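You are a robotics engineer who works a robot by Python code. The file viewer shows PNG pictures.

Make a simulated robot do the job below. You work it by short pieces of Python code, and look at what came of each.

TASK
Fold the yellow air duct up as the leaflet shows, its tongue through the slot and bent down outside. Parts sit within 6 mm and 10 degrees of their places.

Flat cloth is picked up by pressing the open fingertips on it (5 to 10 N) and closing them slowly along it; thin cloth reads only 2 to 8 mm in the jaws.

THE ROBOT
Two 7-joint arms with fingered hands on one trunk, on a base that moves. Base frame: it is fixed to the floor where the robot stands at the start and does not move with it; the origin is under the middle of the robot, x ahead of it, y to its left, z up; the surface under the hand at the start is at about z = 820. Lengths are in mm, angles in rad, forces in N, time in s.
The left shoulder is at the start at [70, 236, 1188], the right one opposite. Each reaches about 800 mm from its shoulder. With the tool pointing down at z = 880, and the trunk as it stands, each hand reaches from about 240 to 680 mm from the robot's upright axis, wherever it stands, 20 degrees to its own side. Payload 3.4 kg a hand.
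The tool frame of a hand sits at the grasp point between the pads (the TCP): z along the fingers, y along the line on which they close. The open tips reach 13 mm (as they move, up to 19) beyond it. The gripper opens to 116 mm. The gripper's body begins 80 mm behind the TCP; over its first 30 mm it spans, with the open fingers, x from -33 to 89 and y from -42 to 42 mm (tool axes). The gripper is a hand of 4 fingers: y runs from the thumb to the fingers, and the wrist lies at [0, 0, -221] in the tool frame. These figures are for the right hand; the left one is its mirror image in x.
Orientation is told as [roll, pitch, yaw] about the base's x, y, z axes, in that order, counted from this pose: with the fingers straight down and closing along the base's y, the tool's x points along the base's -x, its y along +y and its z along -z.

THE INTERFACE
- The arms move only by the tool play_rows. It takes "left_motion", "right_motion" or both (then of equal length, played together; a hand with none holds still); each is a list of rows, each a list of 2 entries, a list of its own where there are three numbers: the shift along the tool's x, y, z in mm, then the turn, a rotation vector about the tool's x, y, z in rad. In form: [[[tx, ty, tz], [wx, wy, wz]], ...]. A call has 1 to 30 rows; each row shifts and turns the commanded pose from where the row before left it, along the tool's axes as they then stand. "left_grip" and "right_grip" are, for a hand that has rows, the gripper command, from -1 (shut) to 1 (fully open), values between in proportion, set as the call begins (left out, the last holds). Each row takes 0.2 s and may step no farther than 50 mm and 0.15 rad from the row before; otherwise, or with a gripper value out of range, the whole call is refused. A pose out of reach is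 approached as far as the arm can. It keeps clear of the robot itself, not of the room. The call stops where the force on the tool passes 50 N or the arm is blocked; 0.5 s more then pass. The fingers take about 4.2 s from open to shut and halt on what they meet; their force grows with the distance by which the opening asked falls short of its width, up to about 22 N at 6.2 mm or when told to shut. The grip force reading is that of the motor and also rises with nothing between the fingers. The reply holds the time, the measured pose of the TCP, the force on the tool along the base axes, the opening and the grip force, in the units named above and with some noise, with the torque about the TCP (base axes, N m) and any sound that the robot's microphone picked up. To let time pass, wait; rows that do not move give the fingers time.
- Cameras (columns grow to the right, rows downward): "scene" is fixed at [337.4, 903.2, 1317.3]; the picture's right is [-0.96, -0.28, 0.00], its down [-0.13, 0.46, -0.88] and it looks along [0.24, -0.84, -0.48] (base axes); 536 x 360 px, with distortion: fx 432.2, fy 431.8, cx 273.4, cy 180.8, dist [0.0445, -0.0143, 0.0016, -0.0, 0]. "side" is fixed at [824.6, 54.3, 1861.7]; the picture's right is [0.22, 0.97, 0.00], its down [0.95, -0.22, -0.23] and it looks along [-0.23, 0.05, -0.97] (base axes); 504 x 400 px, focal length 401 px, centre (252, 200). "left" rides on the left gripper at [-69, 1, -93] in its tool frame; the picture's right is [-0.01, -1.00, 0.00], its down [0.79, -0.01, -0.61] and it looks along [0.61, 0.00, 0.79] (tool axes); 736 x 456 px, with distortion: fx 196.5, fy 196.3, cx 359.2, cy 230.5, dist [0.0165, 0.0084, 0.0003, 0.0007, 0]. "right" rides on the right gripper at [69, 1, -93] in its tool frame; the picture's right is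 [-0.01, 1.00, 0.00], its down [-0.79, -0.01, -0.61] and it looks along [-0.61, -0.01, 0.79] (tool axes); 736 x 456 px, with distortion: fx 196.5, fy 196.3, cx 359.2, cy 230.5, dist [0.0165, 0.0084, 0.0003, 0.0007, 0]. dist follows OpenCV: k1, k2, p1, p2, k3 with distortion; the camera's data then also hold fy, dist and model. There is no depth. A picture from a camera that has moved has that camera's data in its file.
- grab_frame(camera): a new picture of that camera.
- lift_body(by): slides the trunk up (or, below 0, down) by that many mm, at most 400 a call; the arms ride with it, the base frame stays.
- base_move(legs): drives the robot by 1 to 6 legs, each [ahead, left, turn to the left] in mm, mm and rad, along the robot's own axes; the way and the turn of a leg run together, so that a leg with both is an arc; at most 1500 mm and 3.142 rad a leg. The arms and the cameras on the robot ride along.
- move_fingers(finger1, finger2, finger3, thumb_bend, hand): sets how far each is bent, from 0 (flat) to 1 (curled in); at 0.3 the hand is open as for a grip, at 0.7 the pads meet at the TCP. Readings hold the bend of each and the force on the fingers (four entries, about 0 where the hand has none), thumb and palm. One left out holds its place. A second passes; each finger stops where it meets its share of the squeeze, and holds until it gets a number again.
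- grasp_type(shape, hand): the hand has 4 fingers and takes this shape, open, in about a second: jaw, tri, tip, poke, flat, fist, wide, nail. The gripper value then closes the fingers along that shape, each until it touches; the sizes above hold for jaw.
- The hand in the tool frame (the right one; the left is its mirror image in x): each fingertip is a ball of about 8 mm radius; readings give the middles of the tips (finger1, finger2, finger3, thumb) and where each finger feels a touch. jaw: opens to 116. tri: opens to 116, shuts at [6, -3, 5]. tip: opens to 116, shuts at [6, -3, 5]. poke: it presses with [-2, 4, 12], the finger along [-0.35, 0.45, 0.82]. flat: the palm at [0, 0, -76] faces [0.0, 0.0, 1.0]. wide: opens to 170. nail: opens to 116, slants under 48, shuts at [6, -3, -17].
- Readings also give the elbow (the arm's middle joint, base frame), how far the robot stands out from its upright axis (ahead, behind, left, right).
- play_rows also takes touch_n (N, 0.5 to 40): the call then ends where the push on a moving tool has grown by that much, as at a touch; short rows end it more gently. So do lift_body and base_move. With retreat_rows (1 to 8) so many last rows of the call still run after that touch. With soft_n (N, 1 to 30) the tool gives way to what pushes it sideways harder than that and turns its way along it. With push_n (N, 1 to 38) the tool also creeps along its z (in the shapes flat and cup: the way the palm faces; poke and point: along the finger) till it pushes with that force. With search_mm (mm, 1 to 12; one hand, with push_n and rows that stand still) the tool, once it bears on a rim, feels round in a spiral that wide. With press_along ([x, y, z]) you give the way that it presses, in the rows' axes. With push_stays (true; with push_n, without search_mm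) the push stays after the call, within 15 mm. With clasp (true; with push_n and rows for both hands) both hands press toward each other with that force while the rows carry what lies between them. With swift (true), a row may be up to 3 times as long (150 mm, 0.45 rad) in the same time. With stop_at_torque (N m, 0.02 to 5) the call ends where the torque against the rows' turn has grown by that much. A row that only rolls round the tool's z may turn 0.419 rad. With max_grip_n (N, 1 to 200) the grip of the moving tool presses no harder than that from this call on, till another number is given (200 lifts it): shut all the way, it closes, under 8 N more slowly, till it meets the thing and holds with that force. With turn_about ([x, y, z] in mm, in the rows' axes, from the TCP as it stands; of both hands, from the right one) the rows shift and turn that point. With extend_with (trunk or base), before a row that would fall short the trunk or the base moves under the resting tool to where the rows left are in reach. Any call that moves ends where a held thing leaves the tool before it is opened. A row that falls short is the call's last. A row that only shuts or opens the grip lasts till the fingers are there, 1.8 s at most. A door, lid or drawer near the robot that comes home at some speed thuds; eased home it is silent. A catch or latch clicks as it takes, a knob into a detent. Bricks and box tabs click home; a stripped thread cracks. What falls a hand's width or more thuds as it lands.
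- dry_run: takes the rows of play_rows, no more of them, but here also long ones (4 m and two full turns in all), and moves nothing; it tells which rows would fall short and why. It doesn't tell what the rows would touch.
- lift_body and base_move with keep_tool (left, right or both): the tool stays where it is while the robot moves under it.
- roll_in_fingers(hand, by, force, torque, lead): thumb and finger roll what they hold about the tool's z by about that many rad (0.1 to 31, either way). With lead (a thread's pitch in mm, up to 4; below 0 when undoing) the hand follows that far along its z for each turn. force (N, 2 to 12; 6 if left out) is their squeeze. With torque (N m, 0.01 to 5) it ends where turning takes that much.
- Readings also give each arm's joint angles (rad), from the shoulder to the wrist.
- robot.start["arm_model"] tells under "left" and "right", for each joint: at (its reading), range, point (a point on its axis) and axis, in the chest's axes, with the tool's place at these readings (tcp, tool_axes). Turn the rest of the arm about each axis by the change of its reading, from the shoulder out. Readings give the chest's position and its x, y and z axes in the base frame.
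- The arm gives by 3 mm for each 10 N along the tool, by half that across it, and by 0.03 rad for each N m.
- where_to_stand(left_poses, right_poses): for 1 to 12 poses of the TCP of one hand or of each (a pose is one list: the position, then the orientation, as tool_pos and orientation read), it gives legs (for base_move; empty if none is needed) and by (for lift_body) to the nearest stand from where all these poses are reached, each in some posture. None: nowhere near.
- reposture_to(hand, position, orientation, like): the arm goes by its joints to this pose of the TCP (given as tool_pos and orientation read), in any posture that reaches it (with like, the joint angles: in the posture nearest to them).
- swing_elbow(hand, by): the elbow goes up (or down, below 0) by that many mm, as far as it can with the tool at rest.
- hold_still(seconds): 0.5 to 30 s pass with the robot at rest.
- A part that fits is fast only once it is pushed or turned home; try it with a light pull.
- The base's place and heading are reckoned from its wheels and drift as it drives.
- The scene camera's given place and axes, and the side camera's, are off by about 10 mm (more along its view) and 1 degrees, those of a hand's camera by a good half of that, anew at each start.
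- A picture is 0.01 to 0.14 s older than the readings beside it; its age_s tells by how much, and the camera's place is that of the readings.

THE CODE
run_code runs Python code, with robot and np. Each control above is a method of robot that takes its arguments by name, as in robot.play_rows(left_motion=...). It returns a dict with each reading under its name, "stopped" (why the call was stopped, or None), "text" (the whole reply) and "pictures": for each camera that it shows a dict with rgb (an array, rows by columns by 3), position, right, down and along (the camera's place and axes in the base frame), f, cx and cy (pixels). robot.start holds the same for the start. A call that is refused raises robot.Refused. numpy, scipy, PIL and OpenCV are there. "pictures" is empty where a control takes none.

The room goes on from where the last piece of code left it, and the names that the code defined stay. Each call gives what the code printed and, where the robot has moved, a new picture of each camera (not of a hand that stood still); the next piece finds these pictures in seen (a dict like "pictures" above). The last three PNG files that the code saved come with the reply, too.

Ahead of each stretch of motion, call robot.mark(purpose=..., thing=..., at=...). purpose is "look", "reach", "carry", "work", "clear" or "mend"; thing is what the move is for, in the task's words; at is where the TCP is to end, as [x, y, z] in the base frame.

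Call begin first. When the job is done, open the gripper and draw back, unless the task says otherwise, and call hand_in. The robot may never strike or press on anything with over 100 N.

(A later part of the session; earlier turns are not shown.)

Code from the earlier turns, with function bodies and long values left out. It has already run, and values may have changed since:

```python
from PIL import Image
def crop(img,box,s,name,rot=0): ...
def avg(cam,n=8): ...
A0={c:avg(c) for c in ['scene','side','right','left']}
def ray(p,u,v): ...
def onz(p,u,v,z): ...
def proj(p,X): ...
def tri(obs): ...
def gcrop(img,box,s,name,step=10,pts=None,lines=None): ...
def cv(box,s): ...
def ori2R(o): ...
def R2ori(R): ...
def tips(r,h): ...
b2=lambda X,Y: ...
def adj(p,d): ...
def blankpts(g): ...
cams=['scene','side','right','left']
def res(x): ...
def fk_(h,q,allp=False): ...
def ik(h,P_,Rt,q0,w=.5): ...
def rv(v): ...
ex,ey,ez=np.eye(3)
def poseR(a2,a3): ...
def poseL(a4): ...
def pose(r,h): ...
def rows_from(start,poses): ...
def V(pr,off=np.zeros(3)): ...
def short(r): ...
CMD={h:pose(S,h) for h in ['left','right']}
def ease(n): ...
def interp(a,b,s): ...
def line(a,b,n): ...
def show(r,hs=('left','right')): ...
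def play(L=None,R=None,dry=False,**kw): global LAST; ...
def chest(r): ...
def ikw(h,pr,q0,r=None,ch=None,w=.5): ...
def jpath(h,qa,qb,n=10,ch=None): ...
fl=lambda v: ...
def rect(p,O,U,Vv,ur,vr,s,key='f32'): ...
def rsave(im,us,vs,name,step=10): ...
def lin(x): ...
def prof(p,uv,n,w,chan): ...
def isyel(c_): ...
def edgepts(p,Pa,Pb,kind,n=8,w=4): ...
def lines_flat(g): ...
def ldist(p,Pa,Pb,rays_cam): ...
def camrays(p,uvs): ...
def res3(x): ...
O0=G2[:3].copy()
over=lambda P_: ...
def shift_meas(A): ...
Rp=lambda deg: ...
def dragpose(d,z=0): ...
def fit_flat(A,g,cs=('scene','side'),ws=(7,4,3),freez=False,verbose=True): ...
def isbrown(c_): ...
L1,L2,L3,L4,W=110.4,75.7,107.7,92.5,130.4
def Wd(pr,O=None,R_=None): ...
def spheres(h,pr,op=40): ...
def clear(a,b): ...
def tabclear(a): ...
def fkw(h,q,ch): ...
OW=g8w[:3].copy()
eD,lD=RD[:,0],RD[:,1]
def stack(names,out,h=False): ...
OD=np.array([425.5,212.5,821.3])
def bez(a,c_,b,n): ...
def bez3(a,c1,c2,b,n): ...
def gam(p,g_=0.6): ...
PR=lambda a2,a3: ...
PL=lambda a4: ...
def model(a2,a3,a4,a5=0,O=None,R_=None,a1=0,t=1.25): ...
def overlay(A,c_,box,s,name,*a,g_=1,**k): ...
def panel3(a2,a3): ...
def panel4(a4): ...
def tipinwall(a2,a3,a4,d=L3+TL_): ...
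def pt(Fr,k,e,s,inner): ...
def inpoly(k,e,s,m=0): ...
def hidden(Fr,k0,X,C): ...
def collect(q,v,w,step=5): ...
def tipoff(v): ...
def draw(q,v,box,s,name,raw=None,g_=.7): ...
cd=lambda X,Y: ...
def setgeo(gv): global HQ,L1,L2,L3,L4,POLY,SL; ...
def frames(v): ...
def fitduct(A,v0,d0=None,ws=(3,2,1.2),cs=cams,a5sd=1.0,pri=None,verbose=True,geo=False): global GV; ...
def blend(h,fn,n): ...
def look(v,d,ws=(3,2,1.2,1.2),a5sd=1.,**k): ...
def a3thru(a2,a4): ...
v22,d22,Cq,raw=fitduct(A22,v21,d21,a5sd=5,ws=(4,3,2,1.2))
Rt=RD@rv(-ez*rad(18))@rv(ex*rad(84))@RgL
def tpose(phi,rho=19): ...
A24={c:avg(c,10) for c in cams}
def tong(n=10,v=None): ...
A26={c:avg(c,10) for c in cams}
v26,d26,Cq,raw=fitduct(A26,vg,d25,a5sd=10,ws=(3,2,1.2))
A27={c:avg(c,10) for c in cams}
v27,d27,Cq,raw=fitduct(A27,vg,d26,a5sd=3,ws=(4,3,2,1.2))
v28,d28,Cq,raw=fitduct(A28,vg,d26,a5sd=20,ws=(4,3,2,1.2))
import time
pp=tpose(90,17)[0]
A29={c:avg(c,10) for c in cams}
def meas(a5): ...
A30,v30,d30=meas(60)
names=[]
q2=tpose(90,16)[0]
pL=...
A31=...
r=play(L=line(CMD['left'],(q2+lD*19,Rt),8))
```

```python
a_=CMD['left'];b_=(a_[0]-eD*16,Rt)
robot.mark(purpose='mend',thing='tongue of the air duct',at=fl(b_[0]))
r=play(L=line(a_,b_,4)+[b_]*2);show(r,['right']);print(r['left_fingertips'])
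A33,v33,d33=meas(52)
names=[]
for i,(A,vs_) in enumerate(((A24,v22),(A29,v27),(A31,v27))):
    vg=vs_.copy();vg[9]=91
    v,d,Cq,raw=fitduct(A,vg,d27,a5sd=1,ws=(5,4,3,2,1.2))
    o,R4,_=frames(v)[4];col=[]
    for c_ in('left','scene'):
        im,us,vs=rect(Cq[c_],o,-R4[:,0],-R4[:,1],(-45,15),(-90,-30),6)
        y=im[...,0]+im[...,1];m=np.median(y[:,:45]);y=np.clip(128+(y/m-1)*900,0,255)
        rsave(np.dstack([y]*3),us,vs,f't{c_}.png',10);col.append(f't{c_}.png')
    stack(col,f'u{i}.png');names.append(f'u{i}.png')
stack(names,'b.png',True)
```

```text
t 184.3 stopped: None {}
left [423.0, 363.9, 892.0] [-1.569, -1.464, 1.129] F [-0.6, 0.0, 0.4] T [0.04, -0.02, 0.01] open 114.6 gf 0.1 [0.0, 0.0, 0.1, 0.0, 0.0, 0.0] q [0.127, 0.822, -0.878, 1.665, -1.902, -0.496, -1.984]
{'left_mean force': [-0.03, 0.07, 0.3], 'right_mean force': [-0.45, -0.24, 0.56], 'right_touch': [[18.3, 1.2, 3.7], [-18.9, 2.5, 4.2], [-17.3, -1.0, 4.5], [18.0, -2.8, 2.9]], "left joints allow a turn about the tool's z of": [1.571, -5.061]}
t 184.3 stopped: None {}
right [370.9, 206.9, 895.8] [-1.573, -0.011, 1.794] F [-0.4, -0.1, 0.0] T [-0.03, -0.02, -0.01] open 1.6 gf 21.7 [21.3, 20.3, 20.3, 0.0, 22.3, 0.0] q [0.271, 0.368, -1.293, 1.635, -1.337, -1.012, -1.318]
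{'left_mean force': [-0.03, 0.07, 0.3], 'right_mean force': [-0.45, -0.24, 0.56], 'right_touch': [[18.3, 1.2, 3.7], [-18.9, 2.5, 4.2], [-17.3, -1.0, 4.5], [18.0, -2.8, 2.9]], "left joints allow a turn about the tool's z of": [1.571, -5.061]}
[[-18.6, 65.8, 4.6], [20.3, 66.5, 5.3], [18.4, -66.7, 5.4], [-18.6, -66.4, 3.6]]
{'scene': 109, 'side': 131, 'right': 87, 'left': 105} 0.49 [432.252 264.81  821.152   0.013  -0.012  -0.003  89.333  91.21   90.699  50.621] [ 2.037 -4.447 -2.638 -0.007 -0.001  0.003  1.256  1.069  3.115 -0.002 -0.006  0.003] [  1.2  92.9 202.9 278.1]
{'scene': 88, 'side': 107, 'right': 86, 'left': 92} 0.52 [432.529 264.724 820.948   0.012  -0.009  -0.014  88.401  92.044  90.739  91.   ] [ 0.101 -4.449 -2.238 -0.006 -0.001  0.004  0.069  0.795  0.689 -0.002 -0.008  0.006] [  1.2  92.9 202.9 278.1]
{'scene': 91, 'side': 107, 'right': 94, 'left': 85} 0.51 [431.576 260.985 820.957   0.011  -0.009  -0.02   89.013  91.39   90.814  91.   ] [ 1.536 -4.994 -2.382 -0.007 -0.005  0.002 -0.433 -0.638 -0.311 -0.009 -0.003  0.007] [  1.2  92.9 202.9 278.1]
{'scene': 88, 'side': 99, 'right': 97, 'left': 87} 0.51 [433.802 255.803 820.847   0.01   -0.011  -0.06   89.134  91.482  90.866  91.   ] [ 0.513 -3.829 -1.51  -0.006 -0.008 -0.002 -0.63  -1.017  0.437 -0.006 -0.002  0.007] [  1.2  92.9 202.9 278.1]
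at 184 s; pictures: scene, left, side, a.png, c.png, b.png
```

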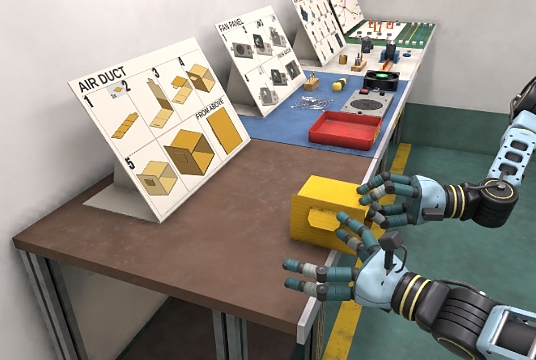

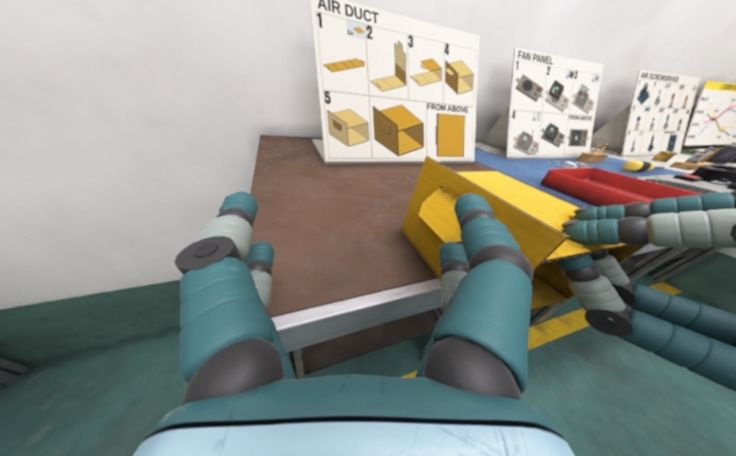

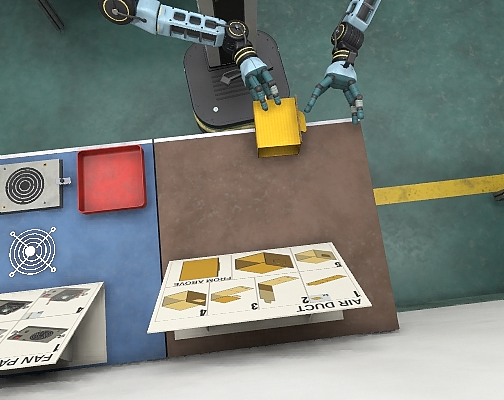

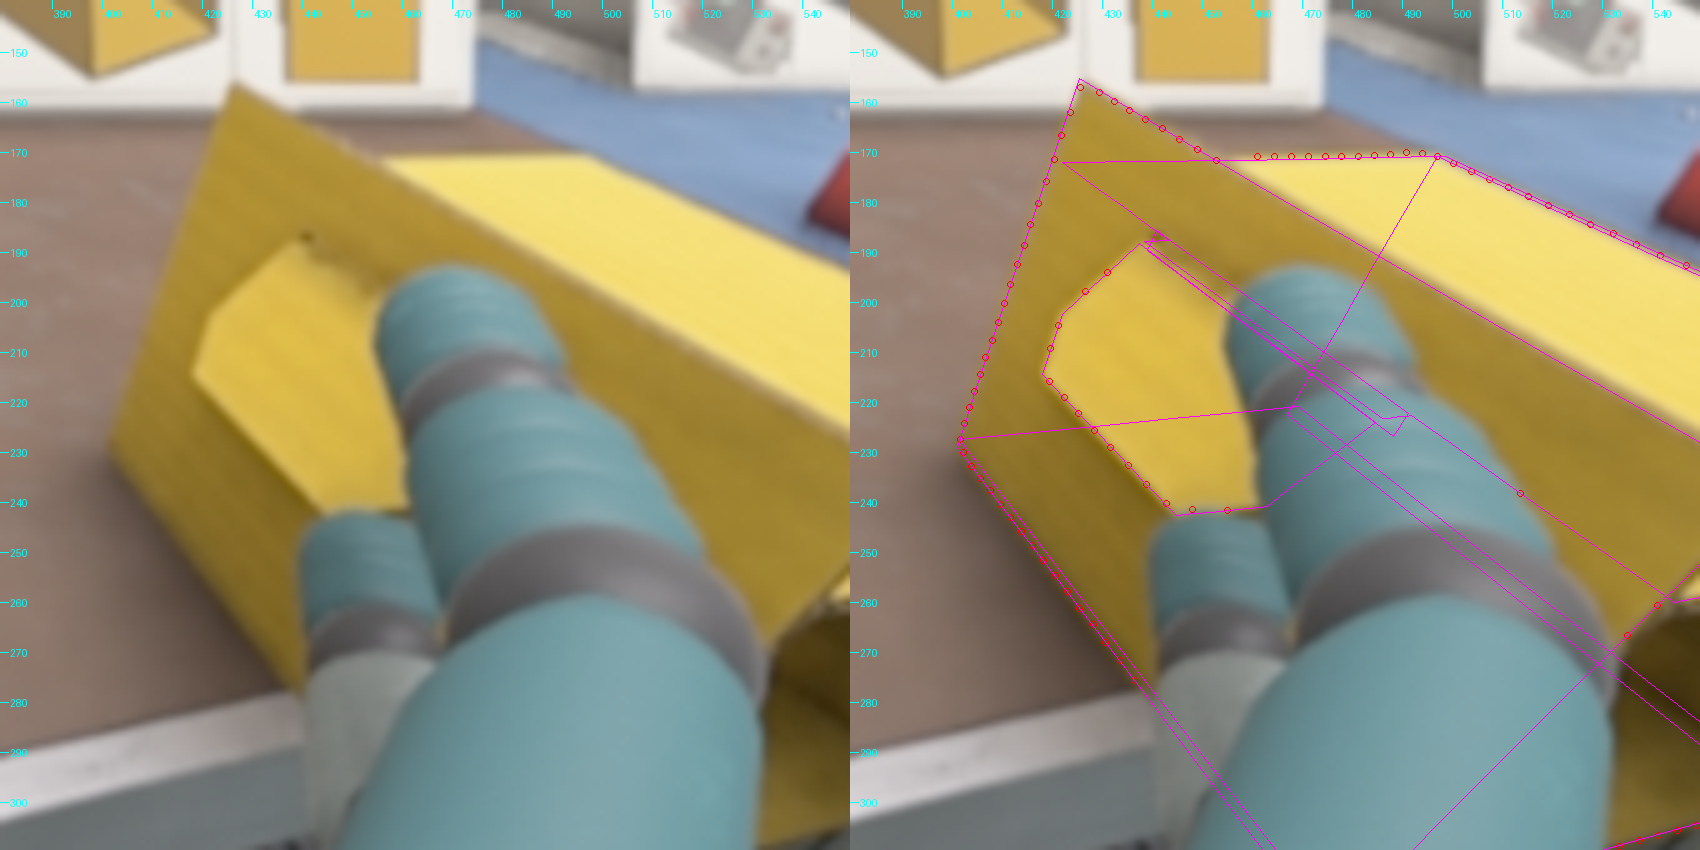

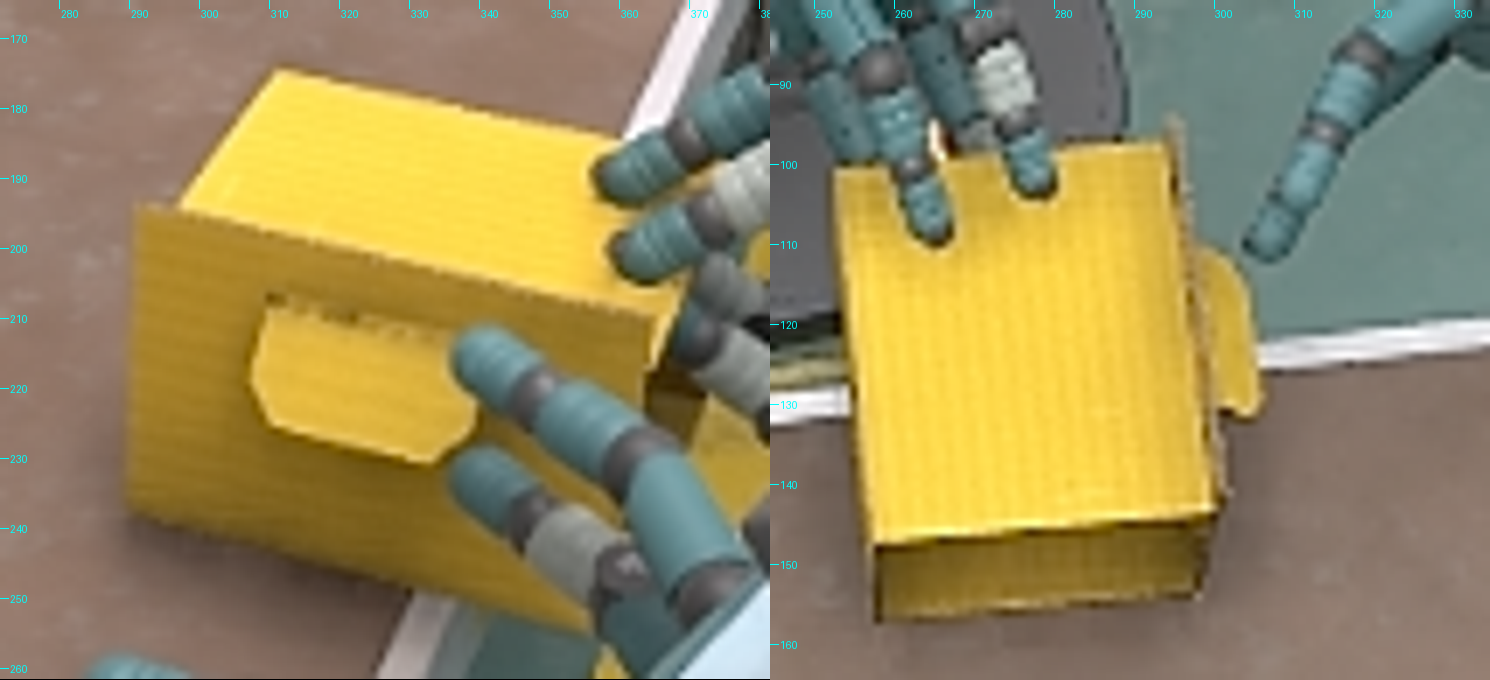

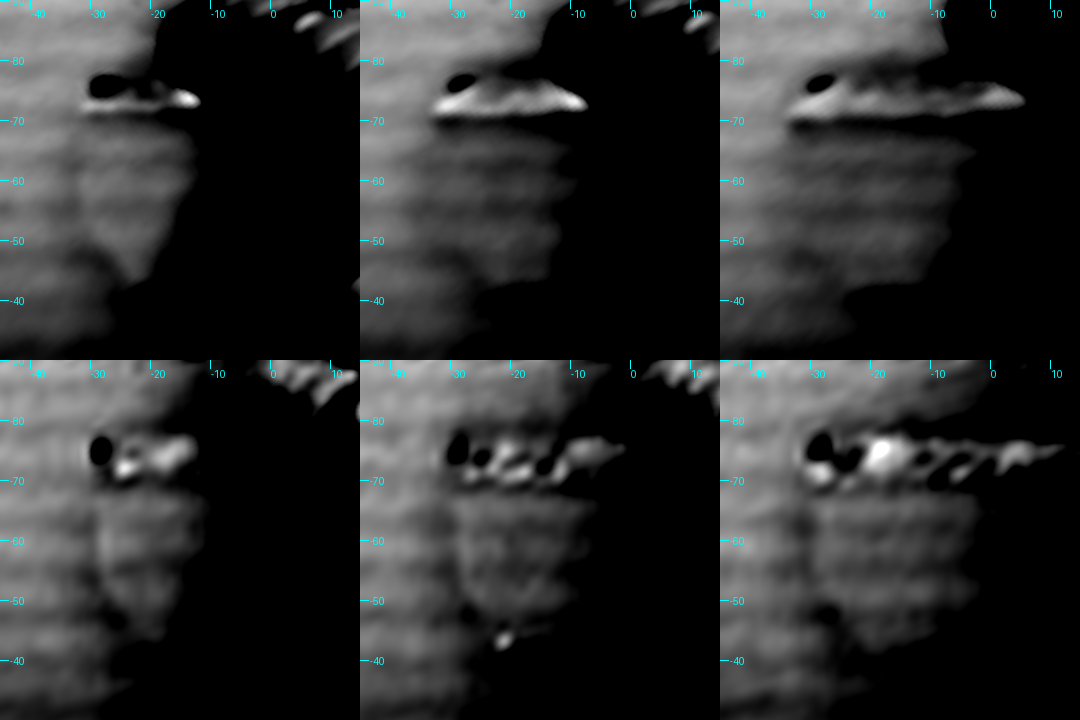

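```python
c5=pt(frames(v33),5,-6,0,.5)
q2=tpose(90,17)[0];a_=CMD['left']
robot.mark(purpose='mend',thing='tongue of the air duct',at=fl(q2-lD*8))
pL=bez3(a_,q2+lD*30+ez*6-eD*4,q2+lD*18+ez*3+eD*2,(q2-lD*8,Rt),10)
r=play(L=pL+pL[-1:]*7)
b_=(q2+lD*55-eD*110+ez*10,Rt)
robot.mark(purpose='clear',thing='tongue of the air duct',at=fl(b_[0]))
r=play(L=bez3(CMD['left'],q2+lD*40+ez*8+eD*3,q2+lD*58+ez*10,b_,13));show(r,['right'])
A34={c:avg(c,16) for c in cams}
v34,d34,Cq,raw=fitduct(A34,v33,d33,a5sd=20,ws=(4,3,2,1.2))
draw(Cq['left'],v34,(370,110,560,300),5,'a.png')
```

```text
t 188.3 stopped: None {}
left [451.6, 335.7, 891.0] [-1.574, -1.468, 1.133] F [1.8, 8.4, -0.4] T [0.09, 0.01, 0.01] open 114.6 gf 0.0 [0.0, 0.1, 7.5, 0.1, 0.0, 0.0] q [0.199, 0.698, -0.878, 1.574, -1.899, -0.435, -2.03]
{'left_mean force': [0.83, 5.94, 0.57], 'left_touch': [None, None, [22.8, -71.4, 11.1], None], 'right_mean force': [-0.5, -5.01, 0.82], 'right_touch': [[17.6, 1.1, 4.3], [-18.8, 2.0, 4.0], [-18.7, -1.0, 4.9], [19.9, -2.3, 2.9]], "left joints allow a turn about the tool's z of": [1.571, -5.061]}
t 191.4 stopped: None {}
left [347.7, 409.3, 900.8] [-1.566, -1.464, 1.125] F [0.0, -0.1, -0.2] T [-0.02, -0.02, 0.01] open 114.3 gf 0.1 [0.0, 0.1, 0.1, 0.1, 0.0, 0.0] q [-0.086, 1.093, -0.862, 1.876, -1.881, -0.679, -1.953]
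{'right_touch': [[18.0, 0.5, 3.9], [-18.6, 1.9, 4.5], [-18.4, -0.2, 5.0], [19.0, -2.6, 2.2]], "left joints allow a turn about the tool's z of": [1.571, -4.887]}
t 191.4 stopped: None {}
right [371.2, 205.8, 895.6] [-1.573, -0.011, 1.792] F [0.1, -0.7, 1.2] T [-0.01, 0.0, -0.03] open 1.6 gf 21.7 [21.4, 20.3, 20.1, 0.0, 22.5, 0.1] q [0.271, 0.368, -1.293, 1.635, -1.337, -1.012, -1.318]
{'right_touch': [[18.0, 0.5, 3.9], [-18.6, 1.9, 4.5], [-18.4, -0.2, 5.0], [19.0, -2.6, 2.2]], "left joints allow a turn about the tool's z of": [1.571, -4.887]}
{'scene': 113, 'side': 130, 'right': 89, 'left': 119} 0.52 [431.991 264.207 820.603   0.008  -0.008  -0.007  89.221  91.339  90.982  51.784] [ 1.987 -4.503 -2.634 -0.008 -0.001  0.004 -0.24  -2.524  0.573 -0.008 -0.004  0.005] [  1.2  92.9 202.9 278.1]
at 191 s; pictures: scene, left, side, a.png
```

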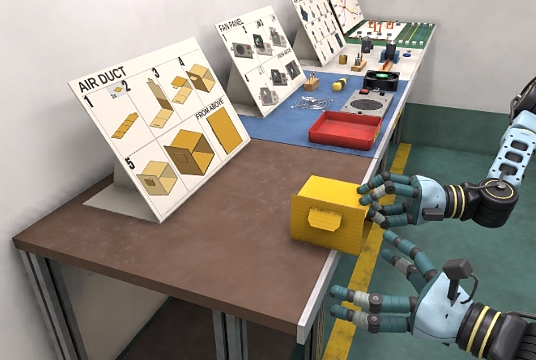

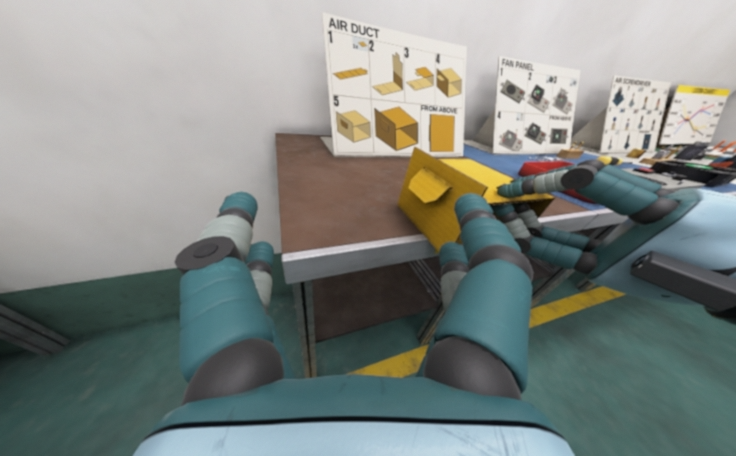

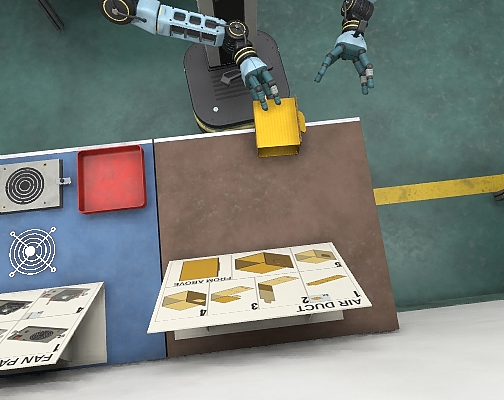

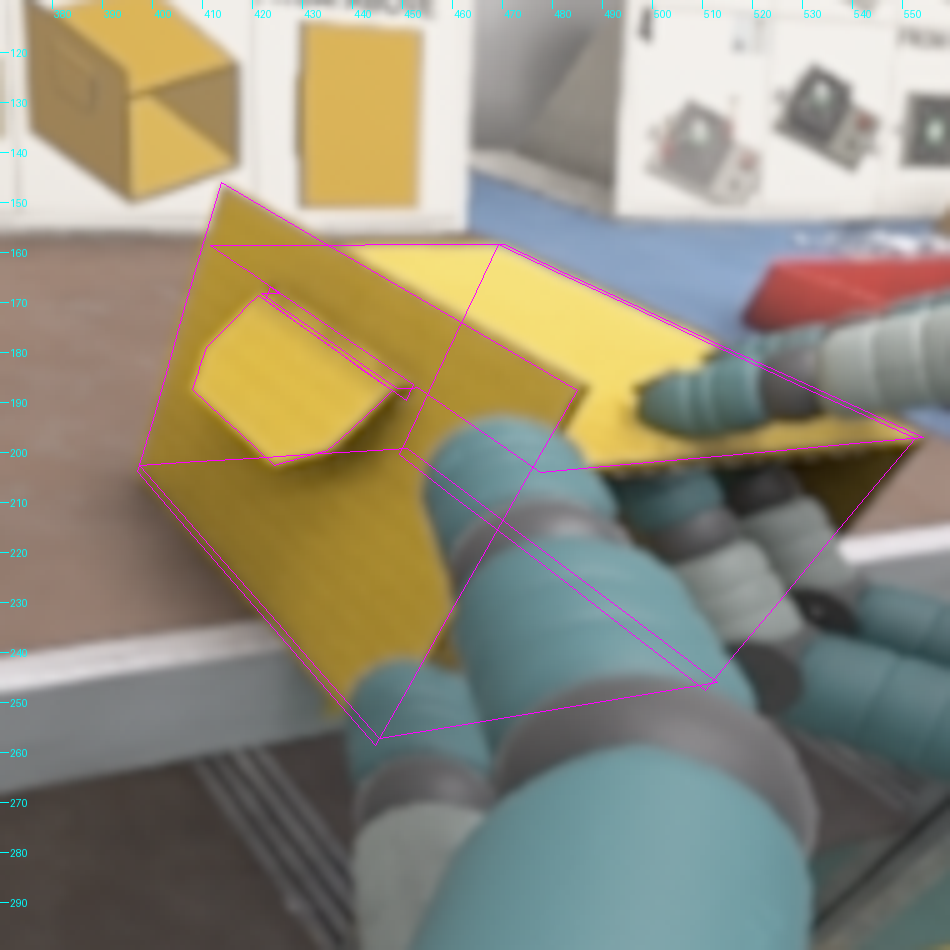

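```python
cen=pt(frames(v34),1,0,L1/2,0);tgt=O0+(OD-OW);dv=tgt-cen;dv[2]=0;print(dv)
a_=CMD['right'];b_=(a_[0]+dv+ez*.5,a_[1])
pR=[]
for s in ease(16):
    pR.append((a_[0]+(b_[0]-a_[0])*s+ez*12*min(1,np.sqrt(max(0,4*s*(1-s)))*1.6),a_[1]))
if play(R=pR,dry=True):
    robot.mark(purpose='carry',thing='yellow air duct',at=fl(b_[0]))
    r=play(R=pR+pR[-1:]*2)
    A35={c:avg(c,10) for c in cams};vg=v34.copy();vg[:3]+=dv
    v35,d35,Cq,raw=fitduct(A35,vg,d34,a5sd=20,ws=(4,3,2,1.2));print(pt(frames(v35),1,0,L1/2,0)-tgt)
```

```text
[214.026 -24.825   0.   ]
['every row is in reach']
t 195.0 stopped: None {}
right [584.6, 182.0, 897.6] [-1.575, -0.012, 1.793] F [-0.3, 0.2, 0.7] T [-0.06, -0.02, -0.01] open 1.9 gf 21.9 [22.0, 20.4, 20.8, 0.1, 21.5, 0.0] q [0.721, 0.077, -1.216, 0.796, -1.422, -0.649, -0.829]
{'left_mean force': [-0.05, 0.33, 0.29], 'right_mean force': [0.08, 0.26, -0.86], 'right_touch': [[18.7, 0.7, 4.6], [-19.7, 0.7, 3.8], [-18.9, -1.5, 4.2], [19.3, -2.0, 3.4]], "right joints allow a turn about the tool's z of": [3.84, -2.269]}
{'scene': 133, 'side': 131, 'right': 91, 'left': 133} 0.53 [646.266 240.837 821.497   0.014  -0.003  -0.011  89.156  91.085  90.667  52.446] [ 0.826 -3.134 -2.072 -0.002  0.     0.002  2.333 -1.718 -0.855 -0.007 -0.008 -0.001] [  1.2  92.9 202.9 278.1]
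[ 0.074  1.482 -0.551]
at 195 s; pictures: scene, right, side
```

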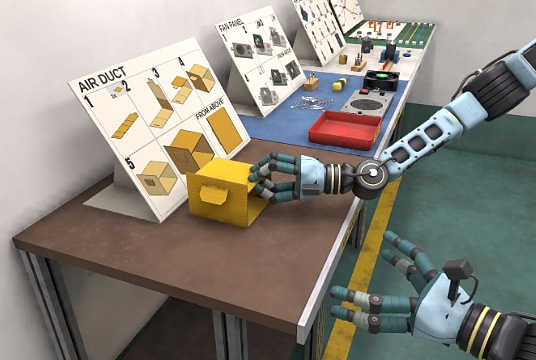

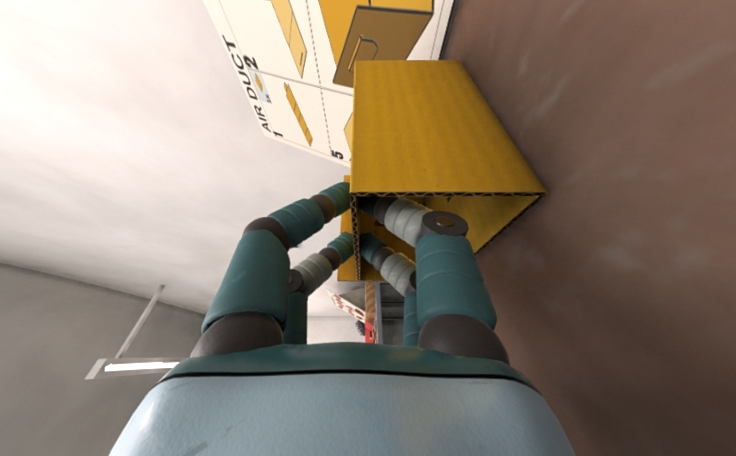

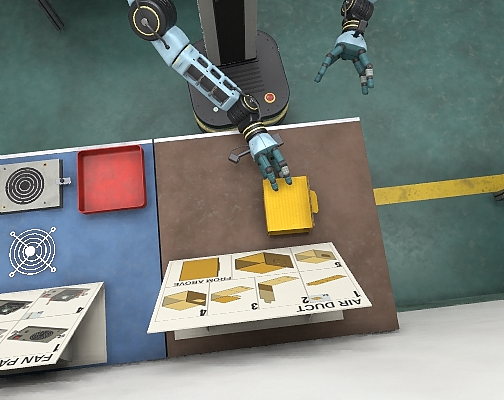

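```python
p0,R_=CMD['right'];p0=p0-ez*1.2
end=(p0-eD*150-lD*45+ez*70,R_)
pR1=[(p0-eD*b,R_) for b in (0,0,0,0,3,10,20,32,42)]
pR2=bez(pR1[-1],p0-eD*90+ez*45-lD*10,end,14)
if play(R=pR1+pR2,dry=True):
    robot.mark(purpose='clear',thing='yellow air duct',at=fl(end[0]))
    r=play(R=pR1,right_grip=-1+2*20/116)
    if not r['stopped']: r=play(R=pR2,right_grip=1)
    print(r.get('heard'))
    A36={c:avg(c,16) for c in cams}
    v36,d36,Cq,raw=fitduct(A36,v35,d35,a5sd=20,ws=(4,3,2,1.2));print(pt(frames(v36),1,0,L1/2,0)-tgt)
    gcrop(gam(A36['scene'],.8),(170,140,290,240),7,'c1.png',10);gcrop(gam(A36['side'],.8),(245,160,340,250),8,'c2.png',10);stack(['c1.png','c2.png'],'c.png',True)
    for c_ in('scene','side'):
        a0=A0[c_]['f32'];a1=A36[c_]['f32'];k=np.median(a0/np.maximum(a1,1),axis=(0,1))
        Image.fromarray(np.clip(128+1.5*(a1*k-a0),0,255).astype(np.uint8)).resize((int(a0.shape[1]*1.5),int(a0.shape[0]*1.5))).save(f'd{c_}.png')
    stack(['dscene.png','dside.png'],'b.png',True)
```

```text
['every row is in reach']
t 197.3 stopped: None {}
right [541.8, 187.0, 894.5] [-1.571, -0.013, 1.794] F [-0.2, 0.1, -0.2] T [0.0, -0.01, -0.01] open 21.7 gf 0.0 [0.0, 0.0, 0.0, 0.1, 0.0, 0.1] q [0.597, 0.173, -1.182, 1.059, -1.342, -0.707, -1.025]
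{"right joints allow a turn about the tool's z of": [4.014, -2.094]}
t 200.5 stopped: None {}
right [429.1, 155.6, 965.1] [-1.571, -0.013, 1.796] F [0.3, -0.9, -0.8] T [-0.01, 0.02, 0.04] open 116.1 gf 0.0 [0.0, 0.0, 0.1, 0.0, 0.1, 0.0] q [0.36, 0.532, -1.143, 1.843, -1.079, -0.887, -1.48]
{"right joints allow a turn about the tool's z of": [4.538, -2.269]}
None
{'scene': 169, 'side': 136, 'right': 175, 'left': 149} 0.48 [646.225 240.284 820.806   0.01   -0.001  -0.008  89.842  90.416  90.541  53.67 ] [ 1.211 -3.074 -0.757  0.003 -0.001  0.003  3.234 -1.531 -0.916 -0.007 -0.008 -0.003] [  1.2  92.9 202.9 278.1]
[ 0.177  0.908 -1.03 ]
at 200 s; pictures: scene, right, side, c.png, b.png
```

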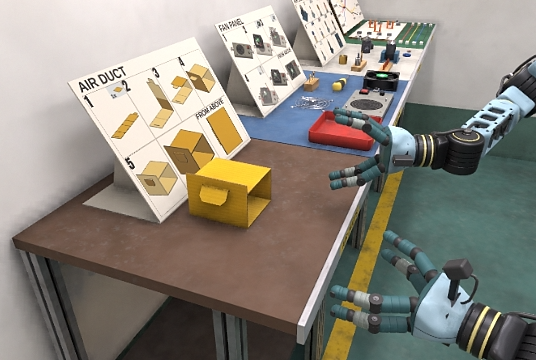

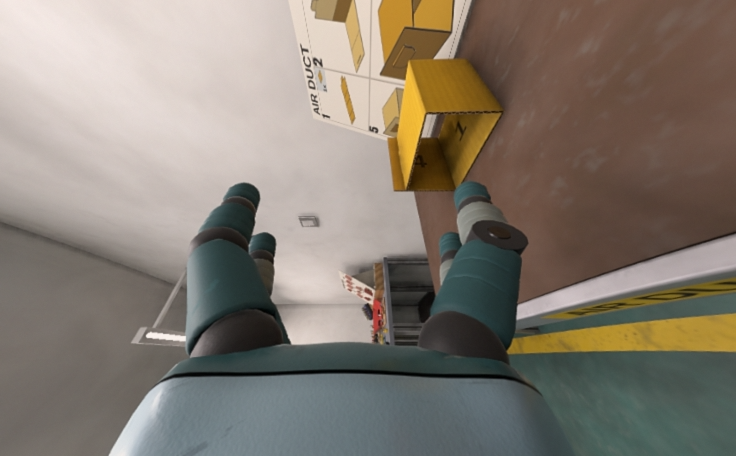

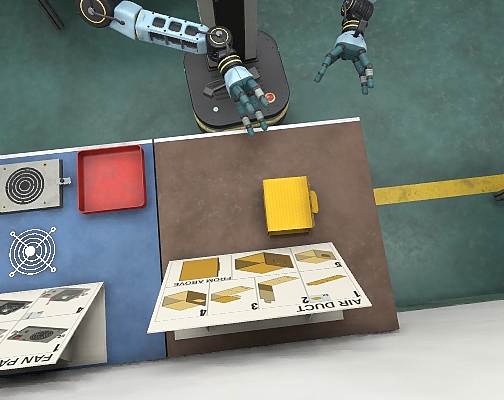

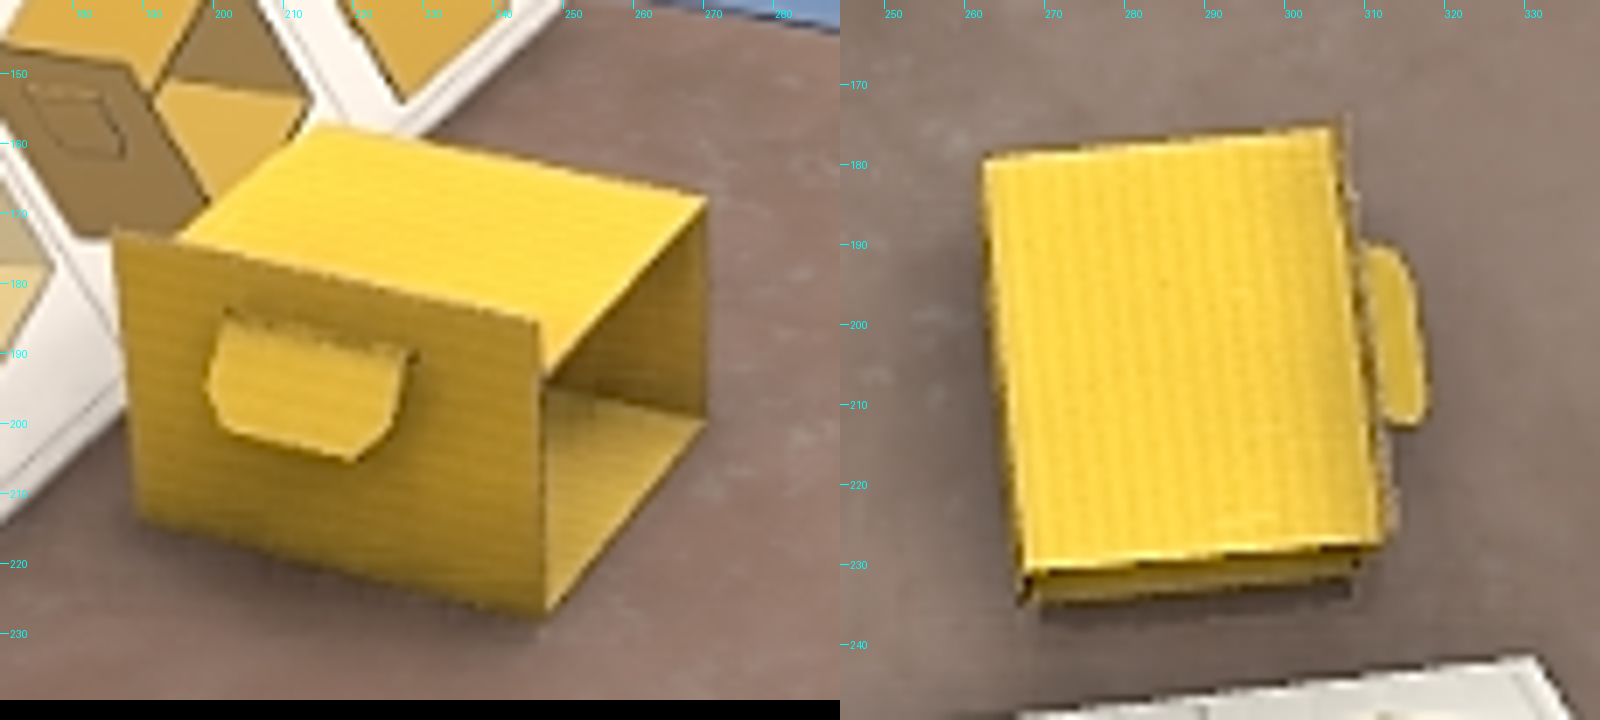

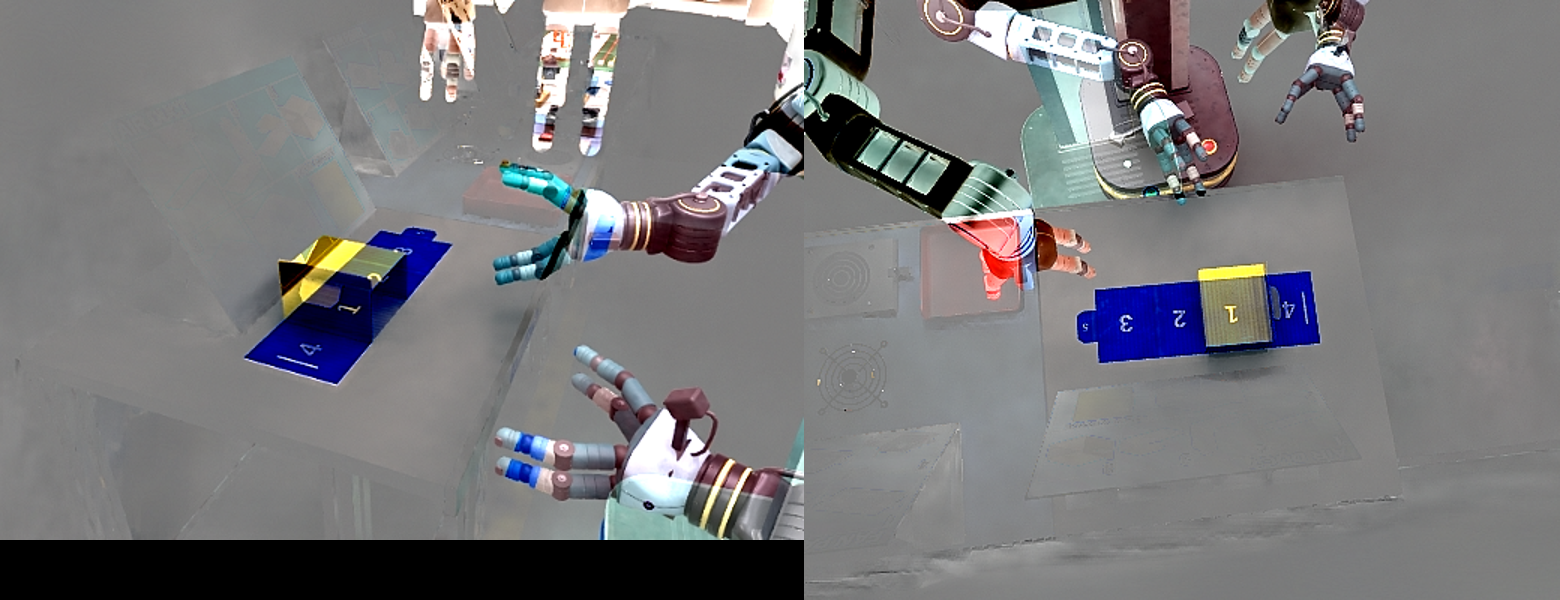

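Request:
hand_in()

```text
Handed in.
```

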